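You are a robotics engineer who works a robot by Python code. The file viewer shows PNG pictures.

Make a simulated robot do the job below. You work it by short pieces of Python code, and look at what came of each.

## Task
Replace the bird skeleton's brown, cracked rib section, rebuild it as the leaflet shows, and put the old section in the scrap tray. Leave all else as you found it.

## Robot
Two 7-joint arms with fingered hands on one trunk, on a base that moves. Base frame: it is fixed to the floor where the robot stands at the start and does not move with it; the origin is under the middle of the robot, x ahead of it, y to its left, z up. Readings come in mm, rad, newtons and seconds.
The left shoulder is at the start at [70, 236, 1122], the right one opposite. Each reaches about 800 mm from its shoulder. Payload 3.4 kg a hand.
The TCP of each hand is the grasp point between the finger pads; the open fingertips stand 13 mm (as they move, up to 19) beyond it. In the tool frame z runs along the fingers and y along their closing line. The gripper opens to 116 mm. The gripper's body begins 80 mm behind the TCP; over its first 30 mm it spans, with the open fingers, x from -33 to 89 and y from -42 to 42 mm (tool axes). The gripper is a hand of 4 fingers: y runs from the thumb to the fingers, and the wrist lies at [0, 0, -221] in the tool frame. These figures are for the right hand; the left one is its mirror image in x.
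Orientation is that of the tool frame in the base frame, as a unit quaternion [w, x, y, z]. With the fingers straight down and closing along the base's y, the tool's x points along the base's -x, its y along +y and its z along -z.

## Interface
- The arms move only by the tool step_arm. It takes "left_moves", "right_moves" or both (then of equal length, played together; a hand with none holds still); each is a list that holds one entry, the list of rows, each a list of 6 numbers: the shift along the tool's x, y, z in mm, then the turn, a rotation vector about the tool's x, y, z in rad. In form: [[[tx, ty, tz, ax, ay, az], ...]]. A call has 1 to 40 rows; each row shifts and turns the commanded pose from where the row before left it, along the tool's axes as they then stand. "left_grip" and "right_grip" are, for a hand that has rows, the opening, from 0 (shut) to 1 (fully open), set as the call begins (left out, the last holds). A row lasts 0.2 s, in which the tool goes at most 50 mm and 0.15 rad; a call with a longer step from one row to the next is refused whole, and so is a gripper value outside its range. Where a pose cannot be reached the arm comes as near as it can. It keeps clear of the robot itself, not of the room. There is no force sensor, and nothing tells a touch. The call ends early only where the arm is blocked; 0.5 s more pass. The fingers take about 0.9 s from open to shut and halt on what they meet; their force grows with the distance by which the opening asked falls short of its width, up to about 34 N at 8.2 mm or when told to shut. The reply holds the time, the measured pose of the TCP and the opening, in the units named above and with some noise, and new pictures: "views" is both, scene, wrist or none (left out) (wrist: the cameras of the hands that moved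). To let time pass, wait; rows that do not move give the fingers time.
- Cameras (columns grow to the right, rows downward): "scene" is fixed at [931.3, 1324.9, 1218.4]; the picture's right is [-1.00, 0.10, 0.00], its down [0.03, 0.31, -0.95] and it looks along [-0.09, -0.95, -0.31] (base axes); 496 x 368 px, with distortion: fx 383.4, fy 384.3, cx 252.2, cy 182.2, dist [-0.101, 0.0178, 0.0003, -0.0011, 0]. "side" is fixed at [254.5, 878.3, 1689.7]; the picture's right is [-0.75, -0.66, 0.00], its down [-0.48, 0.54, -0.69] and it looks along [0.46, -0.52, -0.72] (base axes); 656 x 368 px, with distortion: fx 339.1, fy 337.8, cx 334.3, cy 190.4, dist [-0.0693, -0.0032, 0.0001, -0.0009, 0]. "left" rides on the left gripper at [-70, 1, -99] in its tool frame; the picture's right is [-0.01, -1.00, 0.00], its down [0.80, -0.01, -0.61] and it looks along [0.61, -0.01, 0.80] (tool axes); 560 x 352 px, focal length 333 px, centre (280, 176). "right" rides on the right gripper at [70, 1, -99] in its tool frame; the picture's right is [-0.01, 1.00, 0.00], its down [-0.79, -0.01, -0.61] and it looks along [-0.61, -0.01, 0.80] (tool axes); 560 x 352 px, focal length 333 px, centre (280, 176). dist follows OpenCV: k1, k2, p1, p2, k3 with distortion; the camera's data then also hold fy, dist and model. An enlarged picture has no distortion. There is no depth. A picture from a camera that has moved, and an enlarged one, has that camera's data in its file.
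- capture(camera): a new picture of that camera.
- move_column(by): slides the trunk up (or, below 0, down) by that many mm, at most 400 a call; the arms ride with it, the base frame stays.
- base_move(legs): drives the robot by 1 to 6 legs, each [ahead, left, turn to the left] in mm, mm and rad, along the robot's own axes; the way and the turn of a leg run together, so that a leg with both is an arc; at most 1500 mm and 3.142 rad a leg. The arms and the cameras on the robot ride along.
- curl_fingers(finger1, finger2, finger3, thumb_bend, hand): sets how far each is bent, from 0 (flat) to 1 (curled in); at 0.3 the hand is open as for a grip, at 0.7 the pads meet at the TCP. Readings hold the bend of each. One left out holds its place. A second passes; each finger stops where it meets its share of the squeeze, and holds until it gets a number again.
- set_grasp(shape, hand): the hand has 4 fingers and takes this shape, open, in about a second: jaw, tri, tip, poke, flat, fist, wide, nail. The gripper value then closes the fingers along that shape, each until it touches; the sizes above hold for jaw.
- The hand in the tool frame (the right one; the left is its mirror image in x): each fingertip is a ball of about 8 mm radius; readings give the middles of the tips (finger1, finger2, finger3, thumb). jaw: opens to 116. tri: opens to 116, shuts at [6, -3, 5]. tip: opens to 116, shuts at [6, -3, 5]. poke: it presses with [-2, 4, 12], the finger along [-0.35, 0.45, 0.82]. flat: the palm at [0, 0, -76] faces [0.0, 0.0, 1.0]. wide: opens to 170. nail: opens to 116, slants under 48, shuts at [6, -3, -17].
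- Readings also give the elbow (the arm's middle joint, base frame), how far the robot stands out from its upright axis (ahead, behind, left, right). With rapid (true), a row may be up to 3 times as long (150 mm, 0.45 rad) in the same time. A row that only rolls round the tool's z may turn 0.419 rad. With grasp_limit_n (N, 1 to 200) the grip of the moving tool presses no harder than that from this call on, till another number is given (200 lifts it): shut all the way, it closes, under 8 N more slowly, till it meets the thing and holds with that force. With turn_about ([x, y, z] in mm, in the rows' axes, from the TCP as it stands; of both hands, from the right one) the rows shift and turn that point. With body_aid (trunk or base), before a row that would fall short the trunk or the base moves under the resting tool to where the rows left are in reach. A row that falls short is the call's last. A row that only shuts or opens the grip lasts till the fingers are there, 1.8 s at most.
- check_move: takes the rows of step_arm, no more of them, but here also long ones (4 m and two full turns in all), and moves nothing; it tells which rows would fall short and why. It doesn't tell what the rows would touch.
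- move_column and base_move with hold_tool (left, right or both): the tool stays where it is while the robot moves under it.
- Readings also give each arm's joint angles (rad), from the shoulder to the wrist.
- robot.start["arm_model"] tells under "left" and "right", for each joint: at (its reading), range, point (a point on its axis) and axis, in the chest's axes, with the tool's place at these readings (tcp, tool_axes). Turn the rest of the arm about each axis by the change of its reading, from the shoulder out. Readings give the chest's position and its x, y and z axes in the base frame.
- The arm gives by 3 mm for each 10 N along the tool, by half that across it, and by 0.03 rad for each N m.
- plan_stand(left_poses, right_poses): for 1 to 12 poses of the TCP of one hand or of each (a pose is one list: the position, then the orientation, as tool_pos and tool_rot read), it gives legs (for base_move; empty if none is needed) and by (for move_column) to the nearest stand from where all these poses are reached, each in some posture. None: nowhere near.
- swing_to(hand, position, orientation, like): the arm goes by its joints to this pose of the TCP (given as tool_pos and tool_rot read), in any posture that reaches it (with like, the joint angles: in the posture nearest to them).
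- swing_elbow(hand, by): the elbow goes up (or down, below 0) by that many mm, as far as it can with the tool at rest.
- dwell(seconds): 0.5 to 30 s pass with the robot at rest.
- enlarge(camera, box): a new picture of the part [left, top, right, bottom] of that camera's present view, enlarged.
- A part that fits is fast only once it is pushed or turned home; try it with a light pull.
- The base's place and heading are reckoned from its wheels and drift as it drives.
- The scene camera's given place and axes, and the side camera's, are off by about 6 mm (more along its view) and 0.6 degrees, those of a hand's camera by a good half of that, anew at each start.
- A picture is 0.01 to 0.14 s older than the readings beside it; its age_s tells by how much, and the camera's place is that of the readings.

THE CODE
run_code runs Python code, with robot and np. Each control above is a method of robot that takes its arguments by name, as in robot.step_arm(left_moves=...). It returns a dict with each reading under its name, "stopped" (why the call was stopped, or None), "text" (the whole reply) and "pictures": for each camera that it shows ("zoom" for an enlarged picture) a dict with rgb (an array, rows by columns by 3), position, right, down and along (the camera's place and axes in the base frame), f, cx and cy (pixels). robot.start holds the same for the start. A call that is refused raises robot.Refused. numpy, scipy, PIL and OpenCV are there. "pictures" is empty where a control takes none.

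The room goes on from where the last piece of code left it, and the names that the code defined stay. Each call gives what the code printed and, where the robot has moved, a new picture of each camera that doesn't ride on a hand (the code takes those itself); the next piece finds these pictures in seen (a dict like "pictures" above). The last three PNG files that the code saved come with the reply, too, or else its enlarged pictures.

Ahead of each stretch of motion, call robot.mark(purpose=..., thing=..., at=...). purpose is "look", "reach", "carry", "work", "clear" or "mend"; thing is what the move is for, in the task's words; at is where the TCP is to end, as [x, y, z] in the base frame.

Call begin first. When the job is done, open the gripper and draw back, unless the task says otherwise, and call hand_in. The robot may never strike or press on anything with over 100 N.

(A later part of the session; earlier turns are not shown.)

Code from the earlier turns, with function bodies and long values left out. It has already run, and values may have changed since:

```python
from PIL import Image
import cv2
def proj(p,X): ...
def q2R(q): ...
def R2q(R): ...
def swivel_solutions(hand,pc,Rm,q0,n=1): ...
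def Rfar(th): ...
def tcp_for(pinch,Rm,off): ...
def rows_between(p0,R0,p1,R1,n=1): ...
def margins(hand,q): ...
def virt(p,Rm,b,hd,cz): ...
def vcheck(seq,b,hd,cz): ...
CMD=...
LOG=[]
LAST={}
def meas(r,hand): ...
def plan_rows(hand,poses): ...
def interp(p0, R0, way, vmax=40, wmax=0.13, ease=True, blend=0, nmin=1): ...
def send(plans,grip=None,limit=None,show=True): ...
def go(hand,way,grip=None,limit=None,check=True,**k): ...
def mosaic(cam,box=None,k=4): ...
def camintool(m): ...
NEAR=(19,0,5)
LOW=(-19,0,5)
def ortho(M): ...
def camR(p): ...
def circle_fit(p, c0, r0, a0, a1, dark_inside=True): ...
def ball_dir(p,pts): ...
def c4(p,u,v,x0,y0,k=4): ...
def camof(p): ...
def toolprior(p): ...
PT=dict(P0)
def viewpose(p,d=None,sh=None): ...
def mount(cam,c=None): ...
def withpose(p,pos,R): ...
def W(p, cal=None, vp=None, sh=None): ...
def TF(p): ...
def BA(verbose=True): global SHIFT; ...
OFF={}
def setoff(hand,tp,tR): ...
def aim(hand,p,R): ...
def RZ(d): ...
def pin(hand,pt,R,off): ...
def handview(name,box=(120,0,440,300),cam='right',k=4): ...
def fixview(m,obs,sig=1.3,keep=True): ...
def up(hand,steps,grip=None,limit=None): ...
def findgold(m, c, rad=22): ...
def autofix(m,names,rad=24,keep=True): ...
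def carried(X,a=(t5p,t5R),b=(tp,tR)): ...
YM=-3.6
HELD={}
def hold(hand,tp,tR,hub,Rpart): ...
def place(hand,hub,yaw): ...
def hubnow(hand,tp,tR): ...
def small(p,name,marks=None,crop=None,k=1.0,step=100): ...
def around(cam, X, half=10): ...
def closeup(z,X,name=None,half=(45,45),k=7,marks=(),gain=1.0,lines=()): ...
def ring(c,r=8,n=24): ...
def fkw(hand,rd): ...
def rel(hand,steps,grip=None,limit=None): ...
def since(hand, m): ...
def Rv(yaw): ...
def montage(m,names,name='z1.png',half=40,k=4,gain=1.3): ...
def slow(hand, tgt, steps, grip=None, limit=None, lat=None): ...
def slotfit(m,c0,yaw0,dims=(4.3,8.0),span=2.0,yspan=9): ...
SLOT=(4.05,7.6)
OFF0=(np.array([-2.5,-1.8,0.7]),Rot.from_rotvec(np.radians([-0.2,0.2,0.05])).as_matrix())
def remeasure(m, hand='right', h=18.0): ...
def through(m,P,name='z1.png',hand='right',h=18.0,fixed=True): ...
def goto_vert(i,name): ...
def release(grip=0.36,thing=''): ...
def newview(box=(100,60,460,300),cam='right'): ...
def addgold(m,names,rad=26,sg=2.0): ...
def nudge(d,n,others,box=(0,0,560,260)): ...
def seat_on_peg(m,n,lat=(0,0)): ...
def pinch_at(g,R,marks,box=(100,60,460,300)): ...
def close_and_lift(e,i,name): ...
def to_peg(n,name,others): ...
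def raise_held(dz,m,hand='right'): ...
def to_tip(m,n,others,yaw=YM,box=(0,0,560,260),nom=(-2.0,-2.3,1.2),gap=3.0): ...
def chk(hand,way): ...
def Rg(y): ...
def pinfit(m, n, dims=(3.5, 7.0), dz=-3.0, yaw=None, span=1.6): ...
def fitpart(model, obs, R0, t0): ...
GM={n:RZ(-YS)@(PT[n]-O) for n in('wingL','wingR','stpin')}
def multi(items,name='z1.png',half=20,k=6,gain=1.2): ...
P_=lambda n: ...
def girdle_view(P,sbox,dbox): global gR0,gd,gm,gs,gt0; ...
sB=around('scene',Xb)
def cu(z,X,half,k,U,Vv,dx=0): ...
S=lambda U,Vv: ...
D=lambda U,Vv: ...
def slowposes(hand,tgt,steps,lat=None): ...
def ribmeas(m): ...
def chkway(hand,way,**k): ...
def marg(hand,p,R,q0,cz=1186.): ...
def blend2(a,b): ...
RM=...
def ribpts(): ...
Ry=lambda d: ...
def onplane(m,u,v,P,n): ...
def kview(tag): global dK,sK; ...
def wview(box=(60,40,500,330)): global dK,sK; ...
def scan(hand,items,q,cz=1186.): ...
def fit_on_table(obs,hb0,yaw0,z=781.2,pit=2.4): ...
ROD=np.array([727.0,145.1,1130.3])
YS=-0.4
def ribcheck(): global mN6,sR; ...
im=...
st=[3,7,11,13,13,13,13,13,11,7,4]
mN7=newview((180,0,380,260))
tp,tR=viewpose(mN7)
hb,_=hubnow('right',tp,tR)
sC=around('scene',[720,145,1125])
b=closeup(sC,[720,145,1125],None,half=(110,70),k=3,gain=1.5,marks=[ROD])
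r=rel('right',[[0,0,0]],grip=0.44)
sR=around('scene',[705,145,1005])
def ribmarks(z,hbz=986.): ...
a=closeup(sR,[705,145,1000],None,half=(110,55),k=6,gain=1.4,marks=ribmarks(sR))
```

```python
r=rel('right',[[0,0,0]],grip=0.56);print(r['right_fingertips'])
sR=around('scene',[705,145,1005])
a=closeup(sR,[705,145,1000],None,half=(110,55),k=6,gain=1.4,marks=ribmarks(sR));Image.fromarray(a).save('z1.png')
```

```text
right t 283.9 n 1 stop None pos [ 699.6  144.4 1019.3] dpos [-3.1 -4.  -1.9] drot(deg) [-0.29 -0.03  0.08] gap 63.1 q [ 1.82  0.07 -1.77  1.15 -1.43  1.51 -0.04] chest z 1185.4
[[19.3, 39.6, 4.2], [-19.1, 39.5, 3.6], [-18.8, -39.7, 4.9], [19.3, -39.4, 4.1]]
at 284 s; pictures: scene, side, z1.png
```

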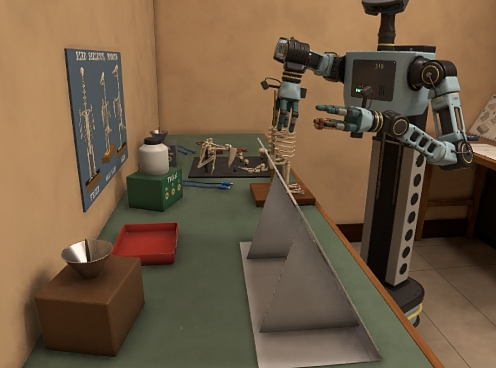

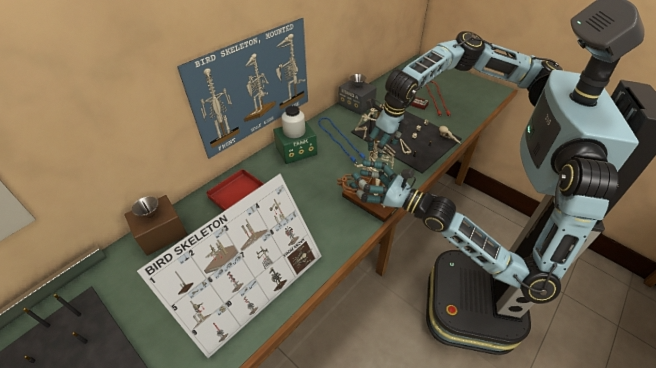

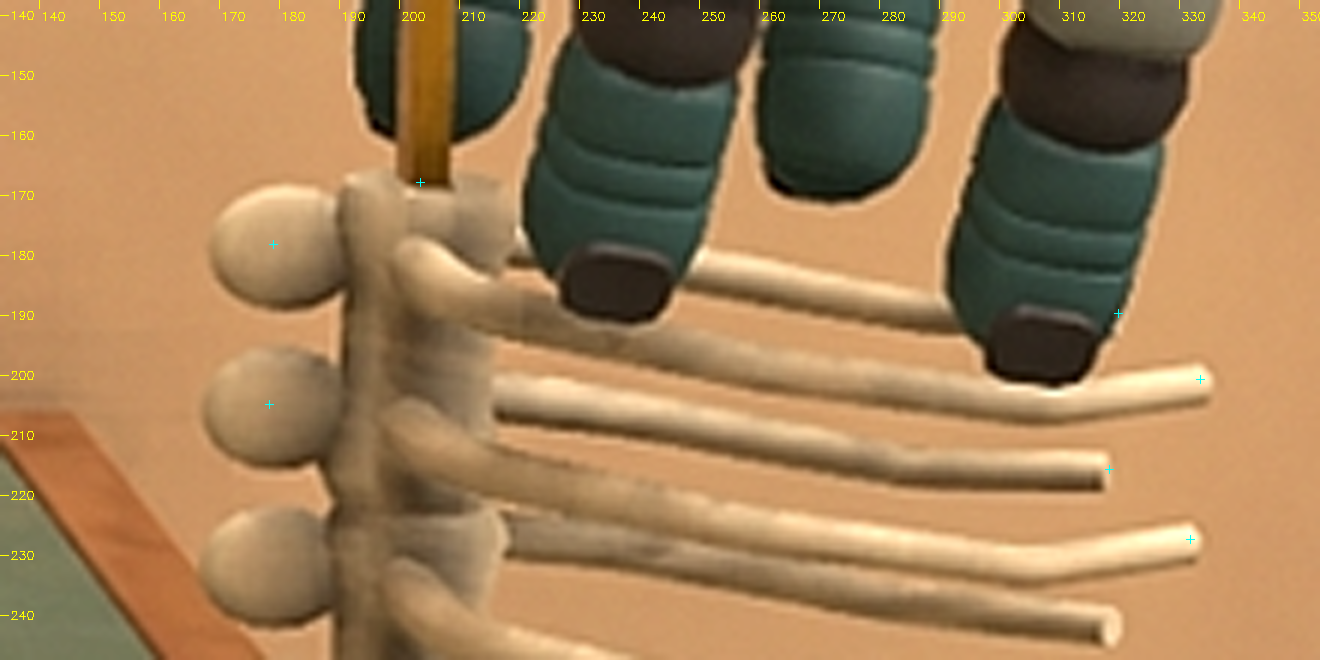

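```python
OFF['right']=(np.array([-3.0,-3.6,-0.5]),OFF['right'][1]);Rpz=RZ(YS)@Rfar(14)
gP=np.array([726.3,145.1,1018.3])
robot.mark(purpose='work',thing='new rib section (press it home)',at=tcp_for(gP,Rpz,NEAR).round().tolist())
p,R=CMD['right'];h=pin('right',gP+[0,0,7],Rpz,NEAR)
poses=interp(p,R,[(p+[0,0,5],R),h],vmax=5,wmax=0.04,ease=False,nmin=6)
r=send({'right':poses},{'right':0.10});print(r['right_fingertips'])
m=newview((160,20,400,200));tp,tR=viewpose(m);print('tips mid',tp+tR@NEAR)
sR=around('scene',[705,145,1005]);a=closeup(sR,[715,145,1010],None,half=(90,55),k=4,gain=1.4,marks=ribmarks(sR))
Image.fromarray(np.hstack([a,small(m,None,k=0.62)[:440]])).save('z1.png')
```

```text
right t 285.7 n 6 stop None pos [ 705.8  144.2 1025. ] dpos [-3.9 -4.6 -1.1] drot(deg) [-0.38 -0.18  0.25] gap 9.7 q [ 1.85  0.06 -1.79  1.19 -1.48  1.5   0.02] chest z 1185.4
[[19.6, 11.8, 3.5], [-18.1, 11.0, 3.3], [-18.4, -9.8, 2.6], [18.8, -12.4, 3.6]]
tips mid [ 725.22  144.39 1025.07]
at 286 s; pictures: scene, side, z1.png
```

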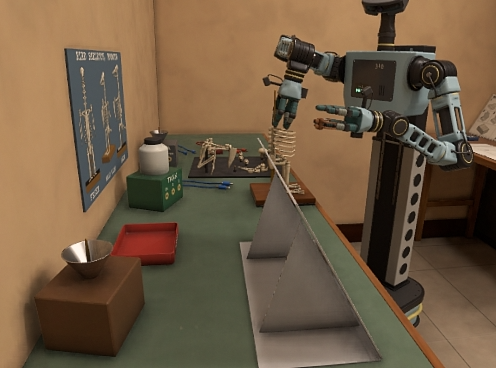

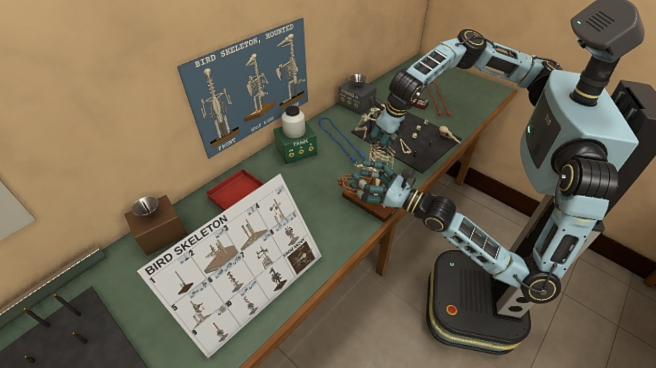

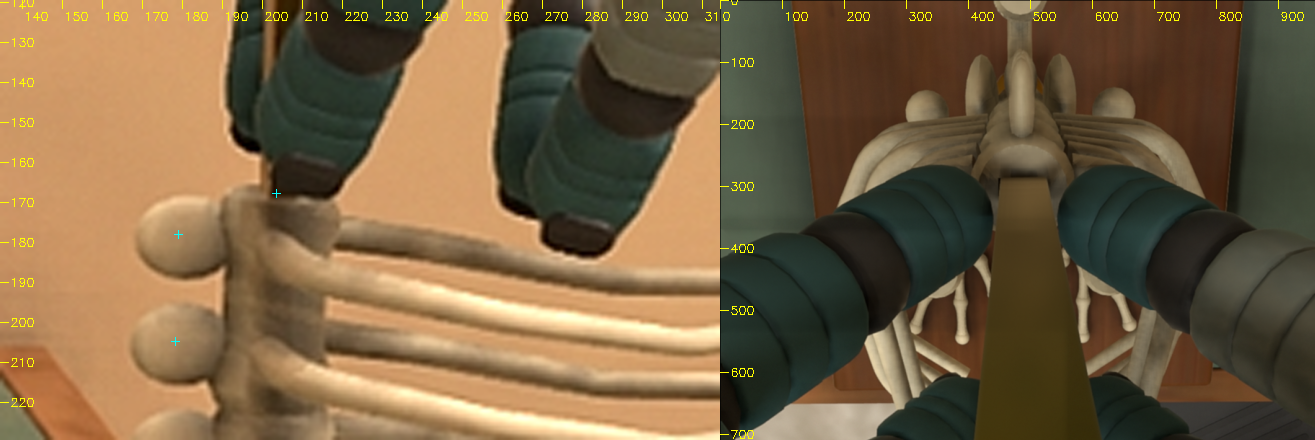

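```python
r=rel('right',[[0.6,0.2,-2.5],[0.6,0.2,-3],[0,0,-2.5],[0,0,-2],[0,0,-1.5]]);print(r['right_fingertips'])
m=newview((160,20,400,200));tp,tR=viewpose(m);print('tips mid',tp+tR@NEAR)
sR=around('scene',[705,145,1005]);a=closeup(sR,[705,145,1005],None,half=(100,55),k=4,gain=1.4,marks=ribmarks(sR))
Image.fromarray(np.hstack([a,small(m,None,k=0.62)[:440]])).save('z1.png')
# the girdle and pegs after the mat's shift
sG=around('scene',[900,-141,880]);dG=around('side',[900,-141,880])
J0=PT['J'];hbG=J0+[0,0,-16.8];Gp=lambda n:hbG+RZ(YM)@GM[n]
multi([(sG,J0),(sG,Gp('wingL')),(sG,Gp('wingR')),(sG,Gp('stpin')),(sG,PT['F']),(dG,J0),(dG,Gp('wingL')),(dG,Gp('wingR')),(dG,Gp('stpin')),(dG,PT['F'])],name='z2.png',half=20,k=6)
```

```text
right t 287.4 n 5 stop None pos [ 705.9  146.  1017.7] dpos [-5.  -3.2  3.1] drot(deg) [-0.37 -0.52  0.14] gap 11.9 q [ 1.84  0.06 -1.81  1.18 -1.49  1.48  0.02] chest z 1186.4
[[19.1, 14.2, 4.2], [-19.1, 13.2, 4.9], [-19.3, -12.6, 5.1], [19.6, -13.6, 3.5]]
tips mid [ 725.53  145.29 1016.97]
scene [185.  144.9]; scene [203.1 158.5]; scene [211.7 120.6]; scene [310.8 154.3]; scene [357.3 284.2]; side [284.1 130.9]; side [244.3 168.7]; side [354.7 100.7]; side [373.1 184.2]; side [399.4 301.2];
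at 288 s; pictures: scene, side, z1.png, z2.png
```

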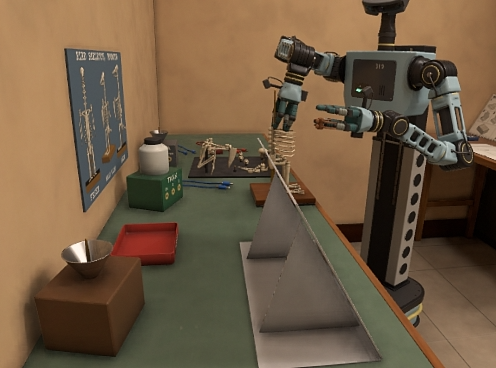

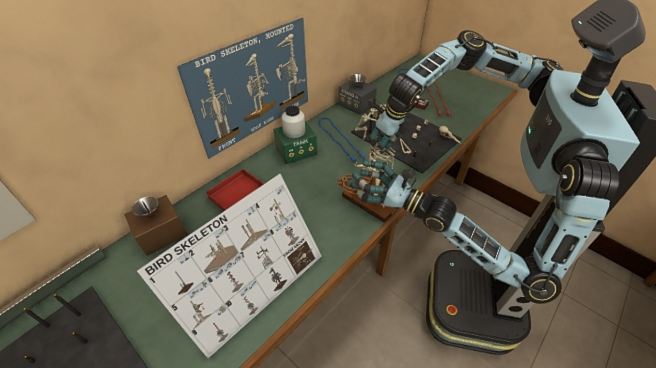

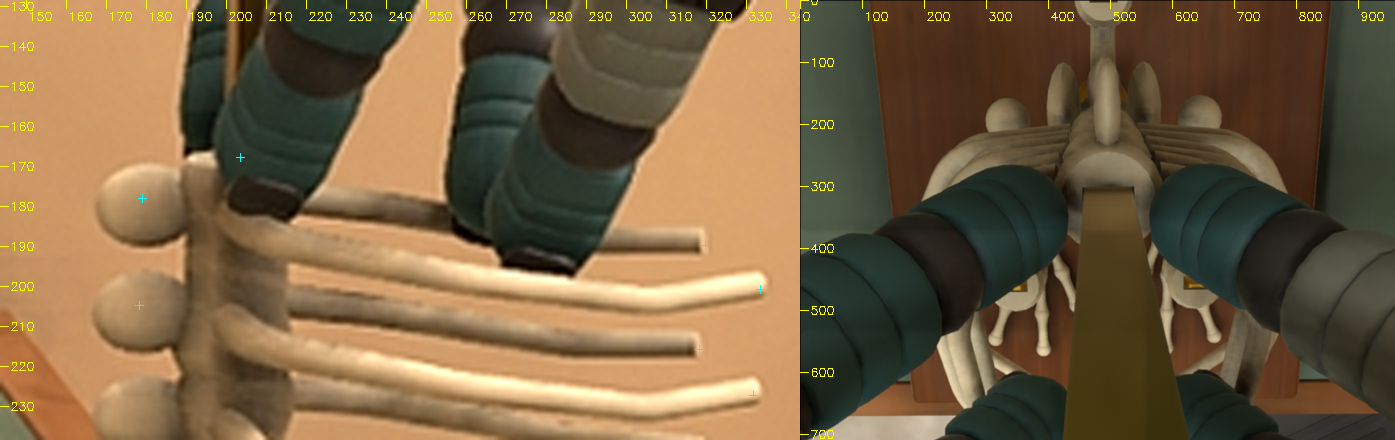

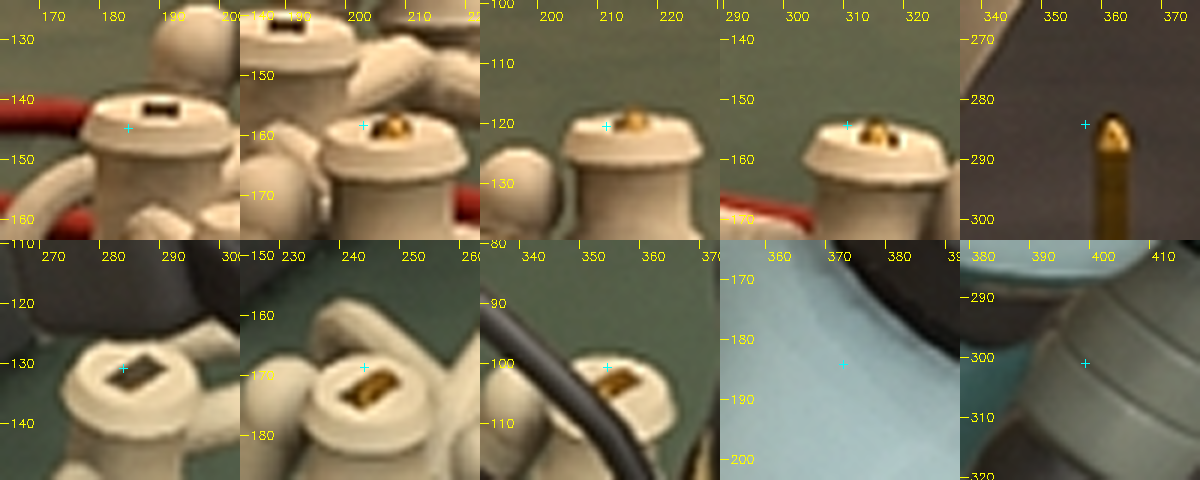

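```python
for rr,c in LOG:
    if 'right' in c and 95<rr['t']<160:
        p,R=c['right'];print(rr['t'],(p+R@LOW).round(1),'z-axis',R[:,2].round(2),'gap',rr['right_finger_gap'])
```

```text
95.6 [ 730.1  142.9 1150.3] z-axis [ 0.27  0.51 -0.82] gap 0.0
100.2 [ 791.  -292.4  845.8] z-axis [ 0.27  0.51 -0.82] gap 0.0
101.4 [ 791.1 -292.5  822.6] z-axis [ 0.27  0.51 -0.82] gap 0.0
102.9 [ 790.9 -292.1  802.7] z-axis [ 0.27  0.51 -0.82] gap 0.0
103.9 [ 790.9 -292.1  802.7] z-axis [ 0.27  0.51 -0.82] gap 42.3
108.7 [ 729.8  142.4 1065.2] z-axis [ 0.27  0.51 -0.82] gap 42.5
109.9 [ 729.4  142.5 1044.5] z-axis [ 0.27  0.51 -0.82] gap 42.5
112.1 [ 731.   142.7 1044.2] z-axis [ 0.27  0.51 -0.82] gap 3.0
114.9 [ 731.4  142.7 1150.3] z-axis [ 0.27  0.51 -0.82] gap 1.9
119.3 [ 776.4 -232.4  845.6] z-axis [ 0.28  0.5  -0.82] gap 1.9
120.5 [ 776.1 -232.5  824. ] z-axis [ 0.28  0.51 -0.82] gap 1.9
121.9 [ 776.4 -232.8  803.7] z-axis [ 0.28  0.51 -0.82] gap 1.9
122.8 [ 776.4 -232.8  803.7] z-axis [ 0.28  0.51 -0.82] gap 41.0
127.4 [ 729.8  142.4 1047.8] z-axis [ 0.01  0.67 -0.74] gap 36.7
128.6 [ 730.   142.7 1027.3] z-axis [ 0.01  0.67 -0.74] gap 36.7
130.6 [ 730.   142.7 1025.3] z-axis [ 0.01  0.67 -0.74] gap 1.9
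132.4 [ 730.   142.7 1045.3] z-axis [ 0.01  0.67 -0.74] gap 1.8
134.8 [ 730.   142.7 1143.3] z-axis [ 0.01  0.67 -0.74] gap 1.8
141.9 [ 943.6 -139.4 1040.5] z-axis [ 0.03  0.67 -0.74] gap 1.8
143.8 [ 942.4 -140.   934.2] z-axis [ 0.05  0.67 -0.74] gap 1.8
145.0 [ 942.  -140.3  917.9] z-axis [ 0.04  0.67 -0.74] gap 1.8
146.5 [ 942.  -140.   897.4] z-axis [ 0.04  0.67 -0.74] gap 1.8
147.0 [ 942.  -138.6  896.1] z-axis [ 0.04  0.67 -0.74] gap 1.5
148.1 [ 942.  -138.6  896.1] z-axis [ 0.04  0.67 -0.74] gap 36.0
152.6 [ 686.7 -131.2  831.1] z-axis [ 0.73 -0.04 -0.68] gap 81.4
154.2 [ 686.5 -130.5  804.8] z-axis [ 0.73 -0.05 -0.68] gap 81.4
156.4 [ 685.9 -130.1  805.8] z-axis [ 0.73 -0.05 -0.68] gap 39.3
158.3 [ 685.9 -130.1  835.8] z-axis [ 0.73 -0.05 -0.68] gap 38.6
at 288 s; pictures: none, as the robot has not moved
```

```python
RG_,hG=fitpart(GM,[('top',sG,190.3,141.8),('top',dG,286,131.7),('wingL',sG,208,157.5),('wingL',dG,245,172.3),('wingR',sG,216,119),('wingR',dG,357,103.3),('stpin',sG,315.5,154.5)],RZ(YM),hbG)
yG=np.degrees(np.arctan2(RG_[1,0],RG_[0,0]));gG=hG+RG_@np.array([0,0,9.0]);print(gG,yG)
OFF['right']=(np.array([-2.3,-2.3,0.6]),OFF0[1])
p,R=CMD['right']
robot.mark(purpose='reach',thing='shoulder frame',at=tcp_for(gG,Rg(yG),LOW).round().tolist())
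way=[(p+[-1,0,24],R),(p+[-32,-8,38],R),(p+[-30,-95,45],RZ(15)@R),pin('right',gG+[-60,0,110],RZ(75)@Rfar(36),LOW),pin('right',gG+[0,0,55],Rg(yG),LOW),pin('right',gG+[0,0,22],Rg(yG),LOW)]
r=go('right',way,grip=0.32,limit=8,vmax=36,blend=10)
m=newview((0,0,560,352));mG1=m;w=W(m)
small(m,'z1.png',marks=[proj(w,hG+RG_@GM[n]) for n in GM]+[proj(w,PT[n]+[-2.8,1.5,0]) for n in 'FI'],k=0.55)
sR=around('scene',[705,145,1005]);closeup(sR,[705,145,1000],'z2.png',half=(110,55),k=6,gain=1.4,marks=ribmarks(sR))
```

```text
res [-0.4  0.5 -0.6 -0.4  0.3  1.   0.4 -1.4  1.2  0.6 -1.  -1.1  0.7  0.1] t [ 936.96 -138.31  892.59] rot [-0.28 -0.51 -3.75]
[ 936.88 -138.26  901.59] -3.744764112800329
right t 292.4 n 18 stop None pos [ 935.5 -128.2  939.7] dpos [-4.4 -3.   0.3] drot(deg) [-0.34 -0.07  0.22] gap 37.6 q [ 1.46  0.95 -1.66  0.96 -0.82  1.06 -2.84] chest z 1182.8
at 292 s; pictures: scene, side, z1.png, z2.png
```

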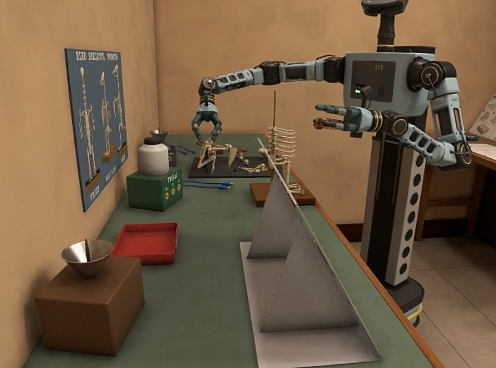

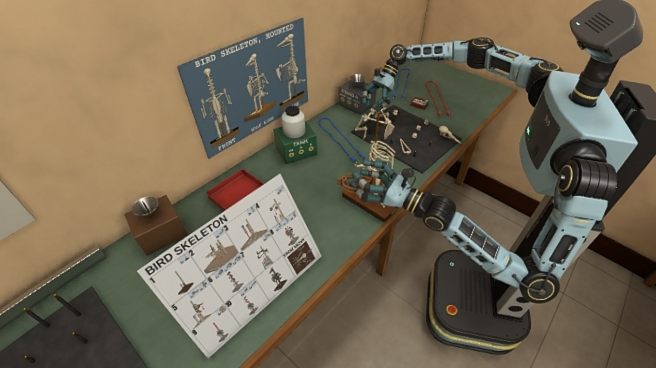

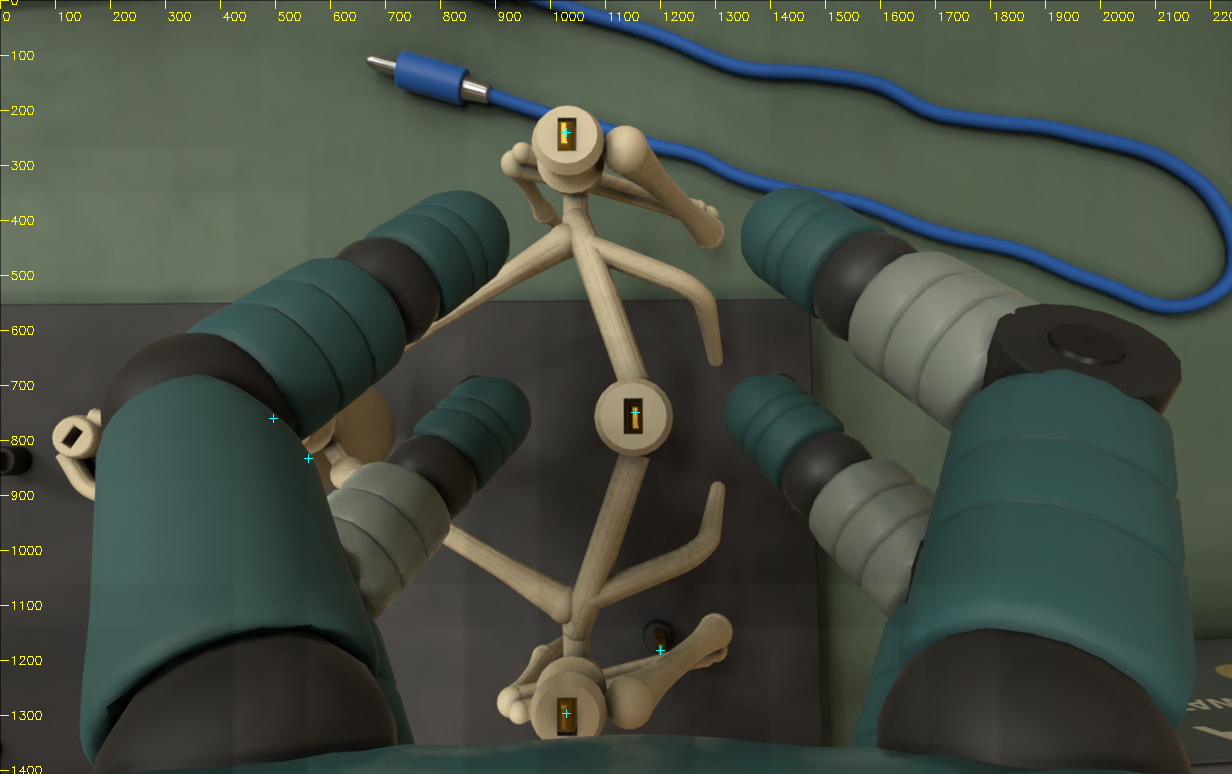

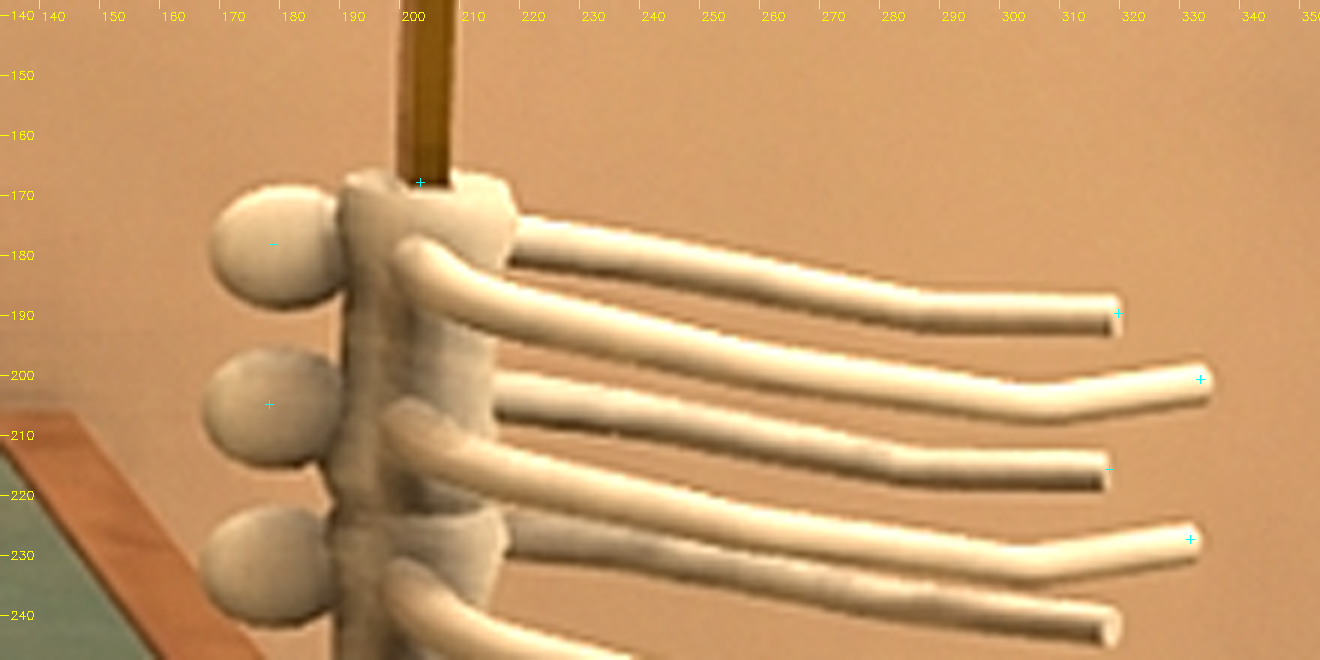

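```python
Gp=lambda n:hG+RG_@GM[n]
tp,tR=fixview(mG1,[(Gp('wingL'),1031,243),(Gp('wingR'),1031,1301),(Gp('top'),1151.5,756)],keep=False)
setoff('right',tp,tR);print('pinch-g',tp+tR@LOW-gG)
OFF['right']=(0.5*OFF['right'][0]+0.5*np.array([-2.6,-2.5,0.3]),OFF['right'][1])
r=slow('right',pin('right',gG,Rg(yG),LOW),[5,8,6,3],lat=[2,2,1,0])
m=newview((140,0,420,352));mG2=m;tp,tR=viewpose(m);w=W(m)
c_,yw_,sc_,cn_=slotfit(m,Gp('top'),yG,SLOT,span=2.0,yspan=3);print('slot-top',c_-Gp('top'),yw_,sc_)
print('left to go',gG+(c_-Gp('top'))-(tp+tR@LOW))
sG=around('scene',[900,-141,880]);a=closeup(sG,gG,None,half=(50,60),k=6,gain=1.4,marks=[gG,tp+tR@np.array([-19,26.5,5]),tp+tR@np.array([-19,-26.5,5])])
Image.fromarray(np.hstack([small(m,None,marks=[proj(w,Gp(n)) for n in GM],k=0.52)[:720],a])).save('z1.png')
```

```text
view v105 dev [-0.09  0.46 -0.13] [-0.02 -0.    0.01] res px [-1.3  1.2 -1.2  0.3  4.5 -1.9] 
   true-cmd [-4.66 -2.94 -0.36] [-0.32 -0.03  0.28]
pinch-g [-2.24 -0.68 21.06]
right t 293.7 n 4 stop None pos [ 936.8 -129.4  919.5] dpos [-4.4 -4.6  1.4] drot(deg) [-0.27 -0.01  0.13] gap 37.6 q [ 1.41  0.93 -1.65  0.93 -0.8   1.04 -2.88] chest z 1182.8
slot-top [-0.86 -0.34  0.  ] -3.8191775855498915 18.844839096069336
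left to go [ 0.38  1.64 -1.38]
at 294 s; pictures: scene, side, z1.png
```

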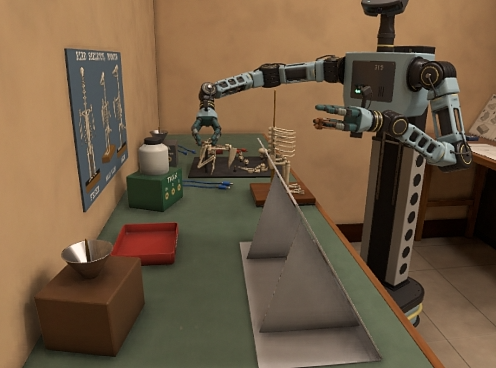

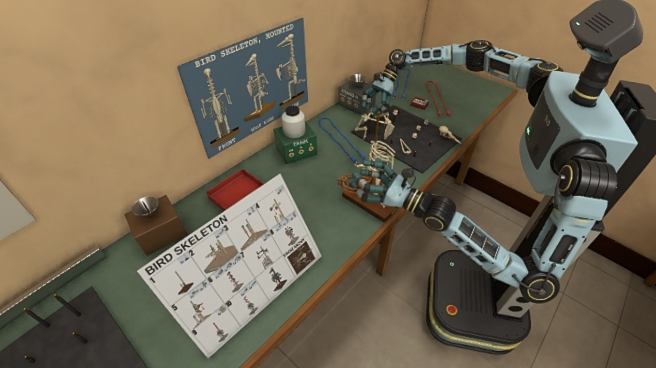

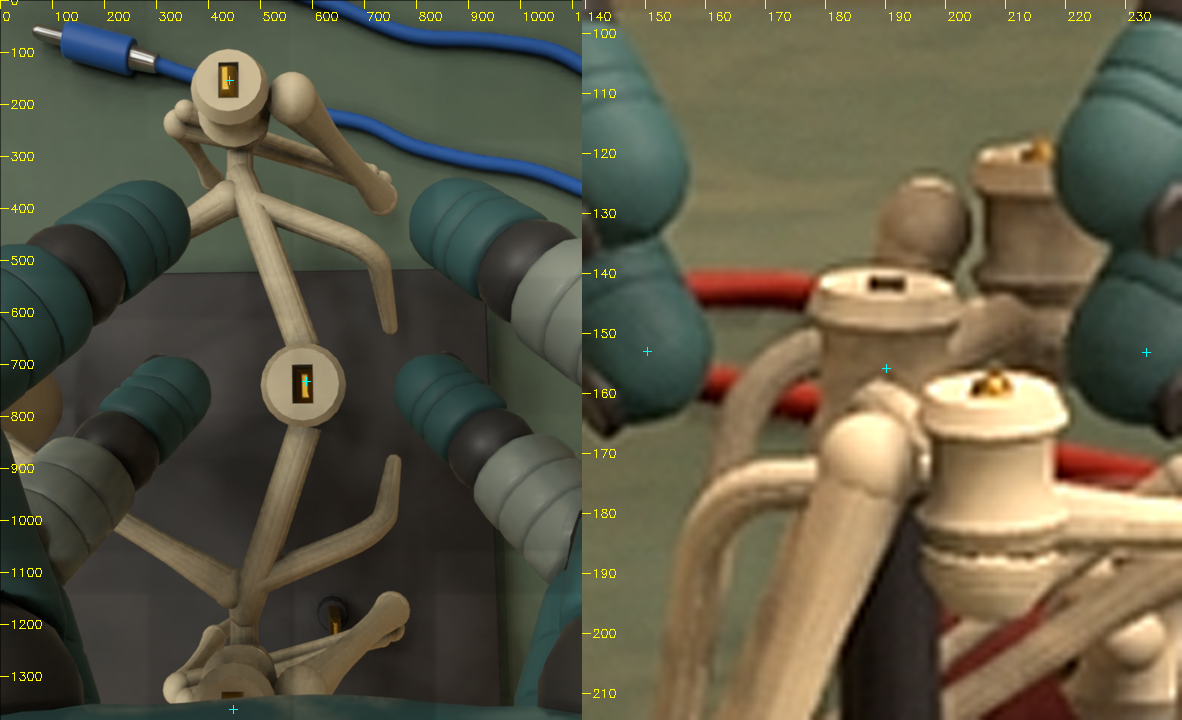

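```python
r=rel('right',[[0.2,1.2,-0.9],[0.1,0.7,-0.5]])
m=newview((200,120,370,250));tp,tR=viewpose(m);c_,yw_,sc_,cn_=slotfit(m,Gp('top'),yG,SLOT,span=2.0,yspan=3);e=gG+(c_-Gp('top'))-(tp+tR@LOW);print('left to go',e)
if np.abs(e).max()<1.2:
    r=rel('right',[[0,0,0]],grip=0,limit=8);print(r['right_fingertips'])
    m=newview((140,0,420,352));mG3=m;tp,tR=viewpose(m);c_,yw_,sc_,cn_=slotfit(m,Gp('top'),yG,SLOT,span=2.0,yspan=3);print(c_-Gp('top'),yw_,sc_)
    hold('right',tp,tR,hG+(c_-Gp('top')),RG_);print(HELD['right'][0])
    robot.mark(purpose='work',thing='shoulder frame (lift it off its post)',at=(tp+[0,0,130]).round().tolist())
    r=up('right',[1.5,2.5,2.5,1.5]);print(r['right_fingertips'])
    m=newview((140,0,420,352));mG4=m
    sG=around('scene',[900,-141,850]);a=closeup(sG,[900,-141,850],None,half=(130,120),k=3,gain=1.4,marks=[Gp(n)+[0,0,8] for n in GM]+[PT['F']+[-2.8,1.5,0]])
    Image.fromarray(np.hstack([cv2.resize(blend2(mG3,mG4),None,fx=.52,fy=.52)[:720],a[:720]])).save('z1.png')
```

```text
right t 294.8 n 2 stop None pos [ 937.2 -127.4  918.2] dpos [-4.3 -4.5  1.5] drot(deg) [-0.27 -0.01  0.13] gap 37.6 q [ 1.41  0.92 -1.65  0.9  -0.8   1.05 -2.88] chest z 1182.8
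left to go [-1.61 -0.44  0.37]
at 295 s; pictures: scene, side, 2031_zoom.png, 2032_zoom.png, 2033_zoom.png
```

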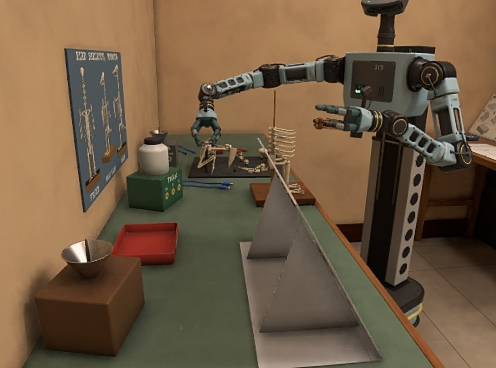

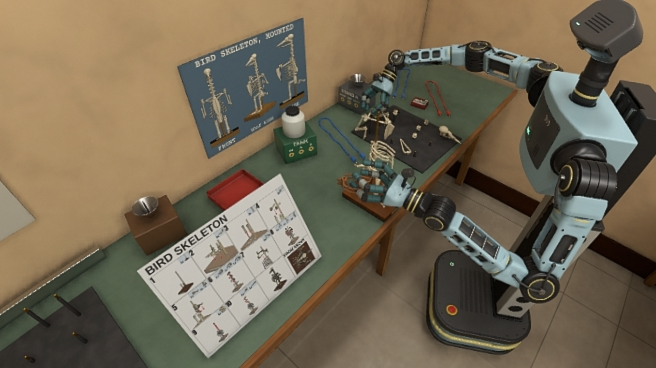

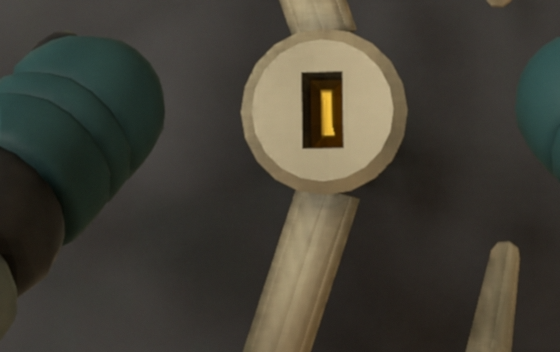

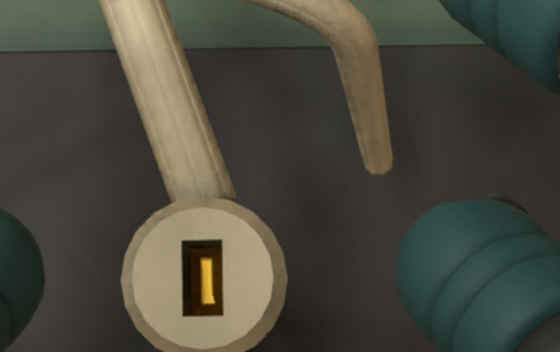

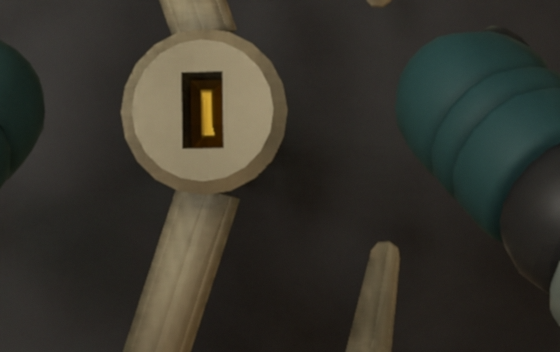

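```python
p,R=CMD['right'];r=send({'right':[(p+[-1.3,0,0],R)]*6},{'right':0},limit=8);print(r['right_fingertips'])
m=newview((140,0,420,352));mG3=m;tp,tR=viewpose(m);c_,yw_,sc_,cn_=slotfit(m,Gp('top'),yG,SLOT,span=2.0,yspan=3);print(c_-Gp('top'),yw_,sc_)
hold('right',tp,tR,hG+(c_-Gp('top')),RG_);print(HELD['right'][0])
robot.mark(purpose='work',thing='shoulder frame (lift it off its post)',at=(tp+[0,0,130]).round().tolist())
r=up('right',[1.5,2.5,2.5,1.5]);print(r['right_fingertips'])
m=newview((140,0,420,352));mG4=m
sG=around('scene',[900,-141,850]);a=closeup(sG,[900,-141,850],None,half=(130,120),k=3,gain=1.4,marks=[Gp(n)+[0,0,8] for n in GM]+[PT['F']+[-2.8,1.5,0]])
Image.fromarray(np.hstack([cv2.resize(blend2(mG3,mG4),None,fx=.52,fy=.52)[:720],a[:720]])).save('z1.png')
```

```text
right t 296.5 n 6 stop None pos [ 936.9 -125.3  915.5] dpos [-3.3 -2.4 -1.2] drot(deg) [-0.27 -0.01  0.13] gap 3.2 q [ 1.4   0.92 -1.65  0.92 -0.8   1.04 -2.88] chest z 1182.8
[[19.0, 7.4, 4.5], [-18.9, 15.2, 4.2], [-18.5, -13.5, 5.6], [19.4, -5.4, 3.4]]
[-0.89  0.13  0.  ] -3.8283728814540616 19.873132705688477
[-24.49   0.09   8.76]
right t 298.0 n 4 stop None pos [ 937.4 -124.7  923.6] dpos [-2.8 -1.8 -1.1] drot(deg) [-0.28 -0.16  0.07] gap 3.5 q [ 1.42  0.94 -1.65  0.94 -0.81  1.04 -2.86] chest z 1182.6
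[[18.8, 6.4, 3.6], [-19.7, 12.6, 3.5], [-18.6, -12.9, 4.6], [19.4, -5.4, 3.4]]
at 298 s; pictures: scene, side, z1.png
```

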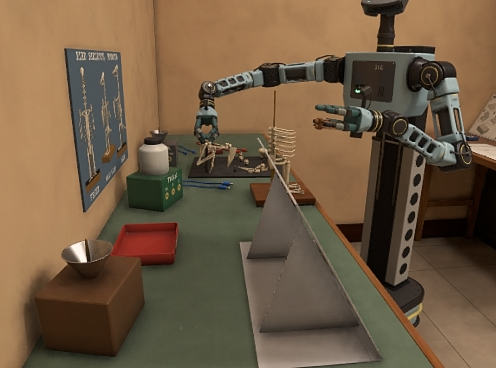

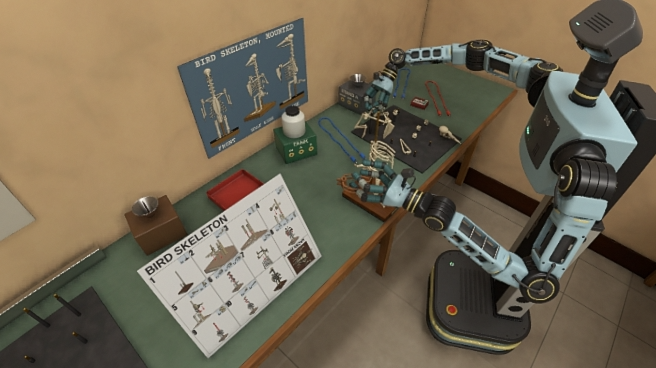

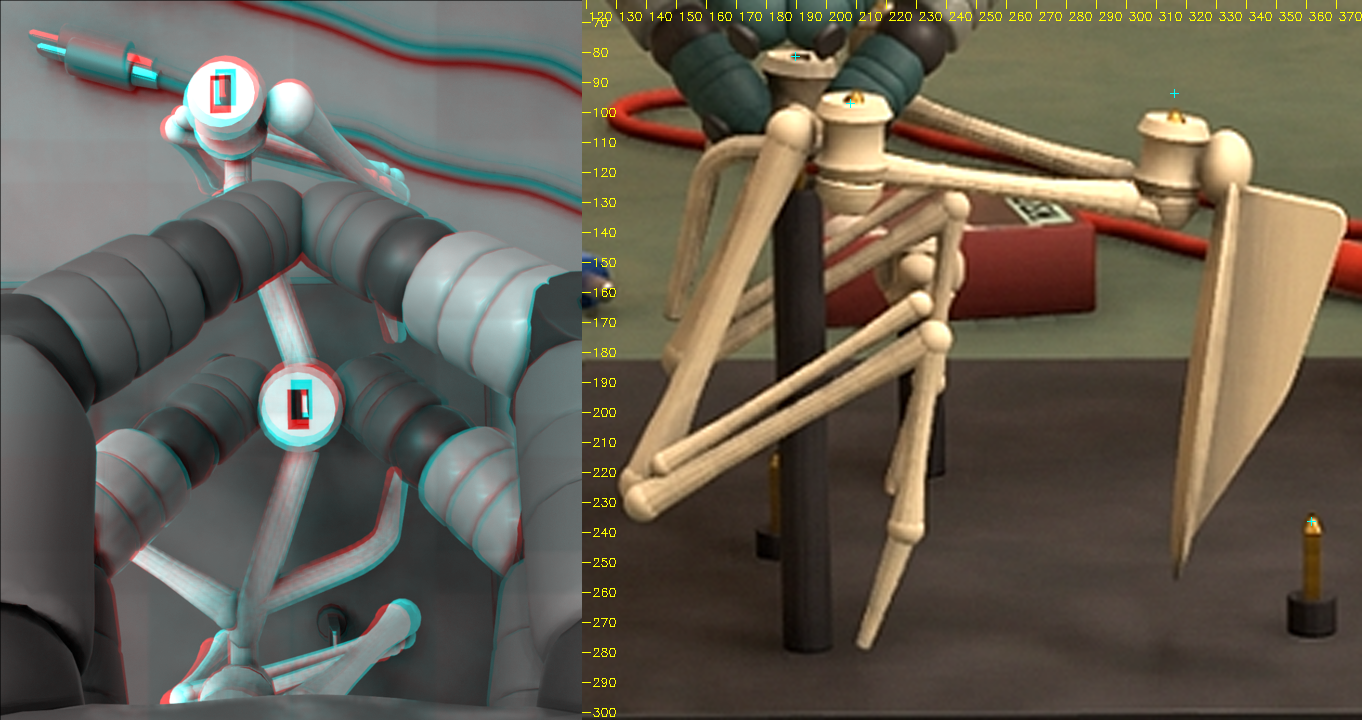

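```python
r=up('right',[2,3,4,5,5,3]);print(r['right_fingertips'])
m=newview((140,0,420,352));mG5=m
sG=around('scene',[900,-141,880]);a=closeup(sG,[900,-141,880],None,half=(130,120),k=3,gain=1.4,marks=[Gp(n)+[0,0,30] for n in GM])
Image.fromarray(np.hstack([cv2.resize(blend2(mG4,mG5),None,fx=.52,fy=.52)[:720],a[:720]])).save('z1.png')
```

```text
right t 299.9 n 6 stop None pos [ 938.8 -127.2  946.1] dpos [-1.4 -4.3 -0.6] drot(deg) [-0.35 -0.09  0.1 ] gap 0.0 q [ 1.47  0.95 -1.64  0.96 -0.83  1.08 -2.82] chest z 1182.5
[[18.3, 7.0, 5.9], [-18.7, 7.4, 5.1], [-19.0, -7.3, 5.1], [19.3, -6.3, 4.5]]
at 300 s; pictures: scene, side, z1.png
```

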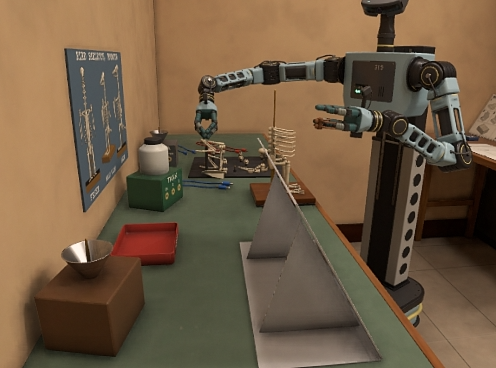

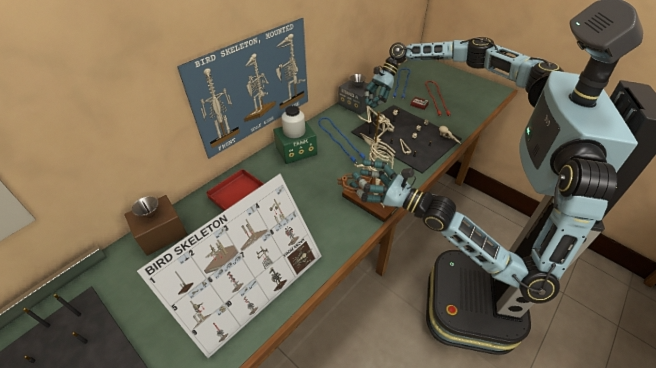

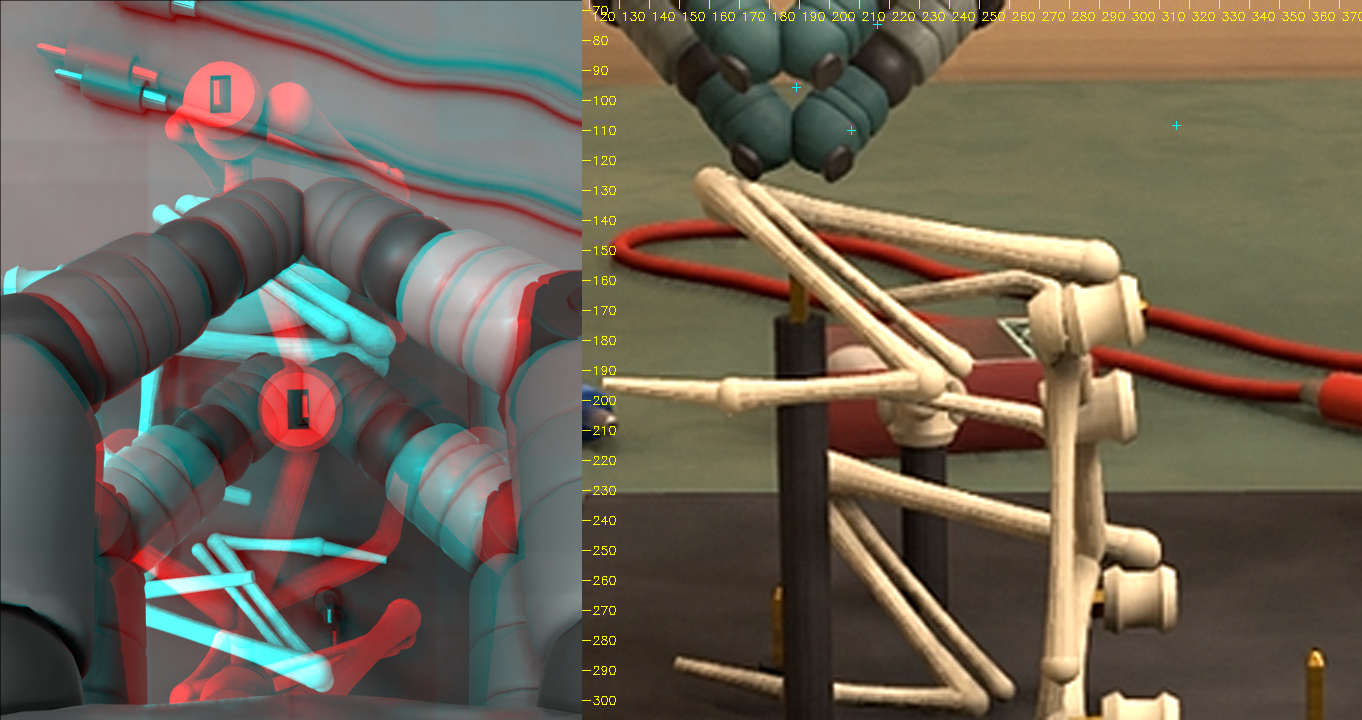

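```python
r=robot.dwell(seconds=1.0);LAST['right']=r
sF=mosaic('scene',(185,128,265,188),6);dF=mosaic('side',(345,95,465,175),6)
small(sF,'z1.png',k=2.7,step=50);small(dF,'z2.png',k=1.9,step=50)
m=newview((0,0,560,352));mF1=m;small(m,'z3.png',k=0.6)
```

```text
at 301 s; pictures: scene, side, z1.png, z2.png, z3.png
```

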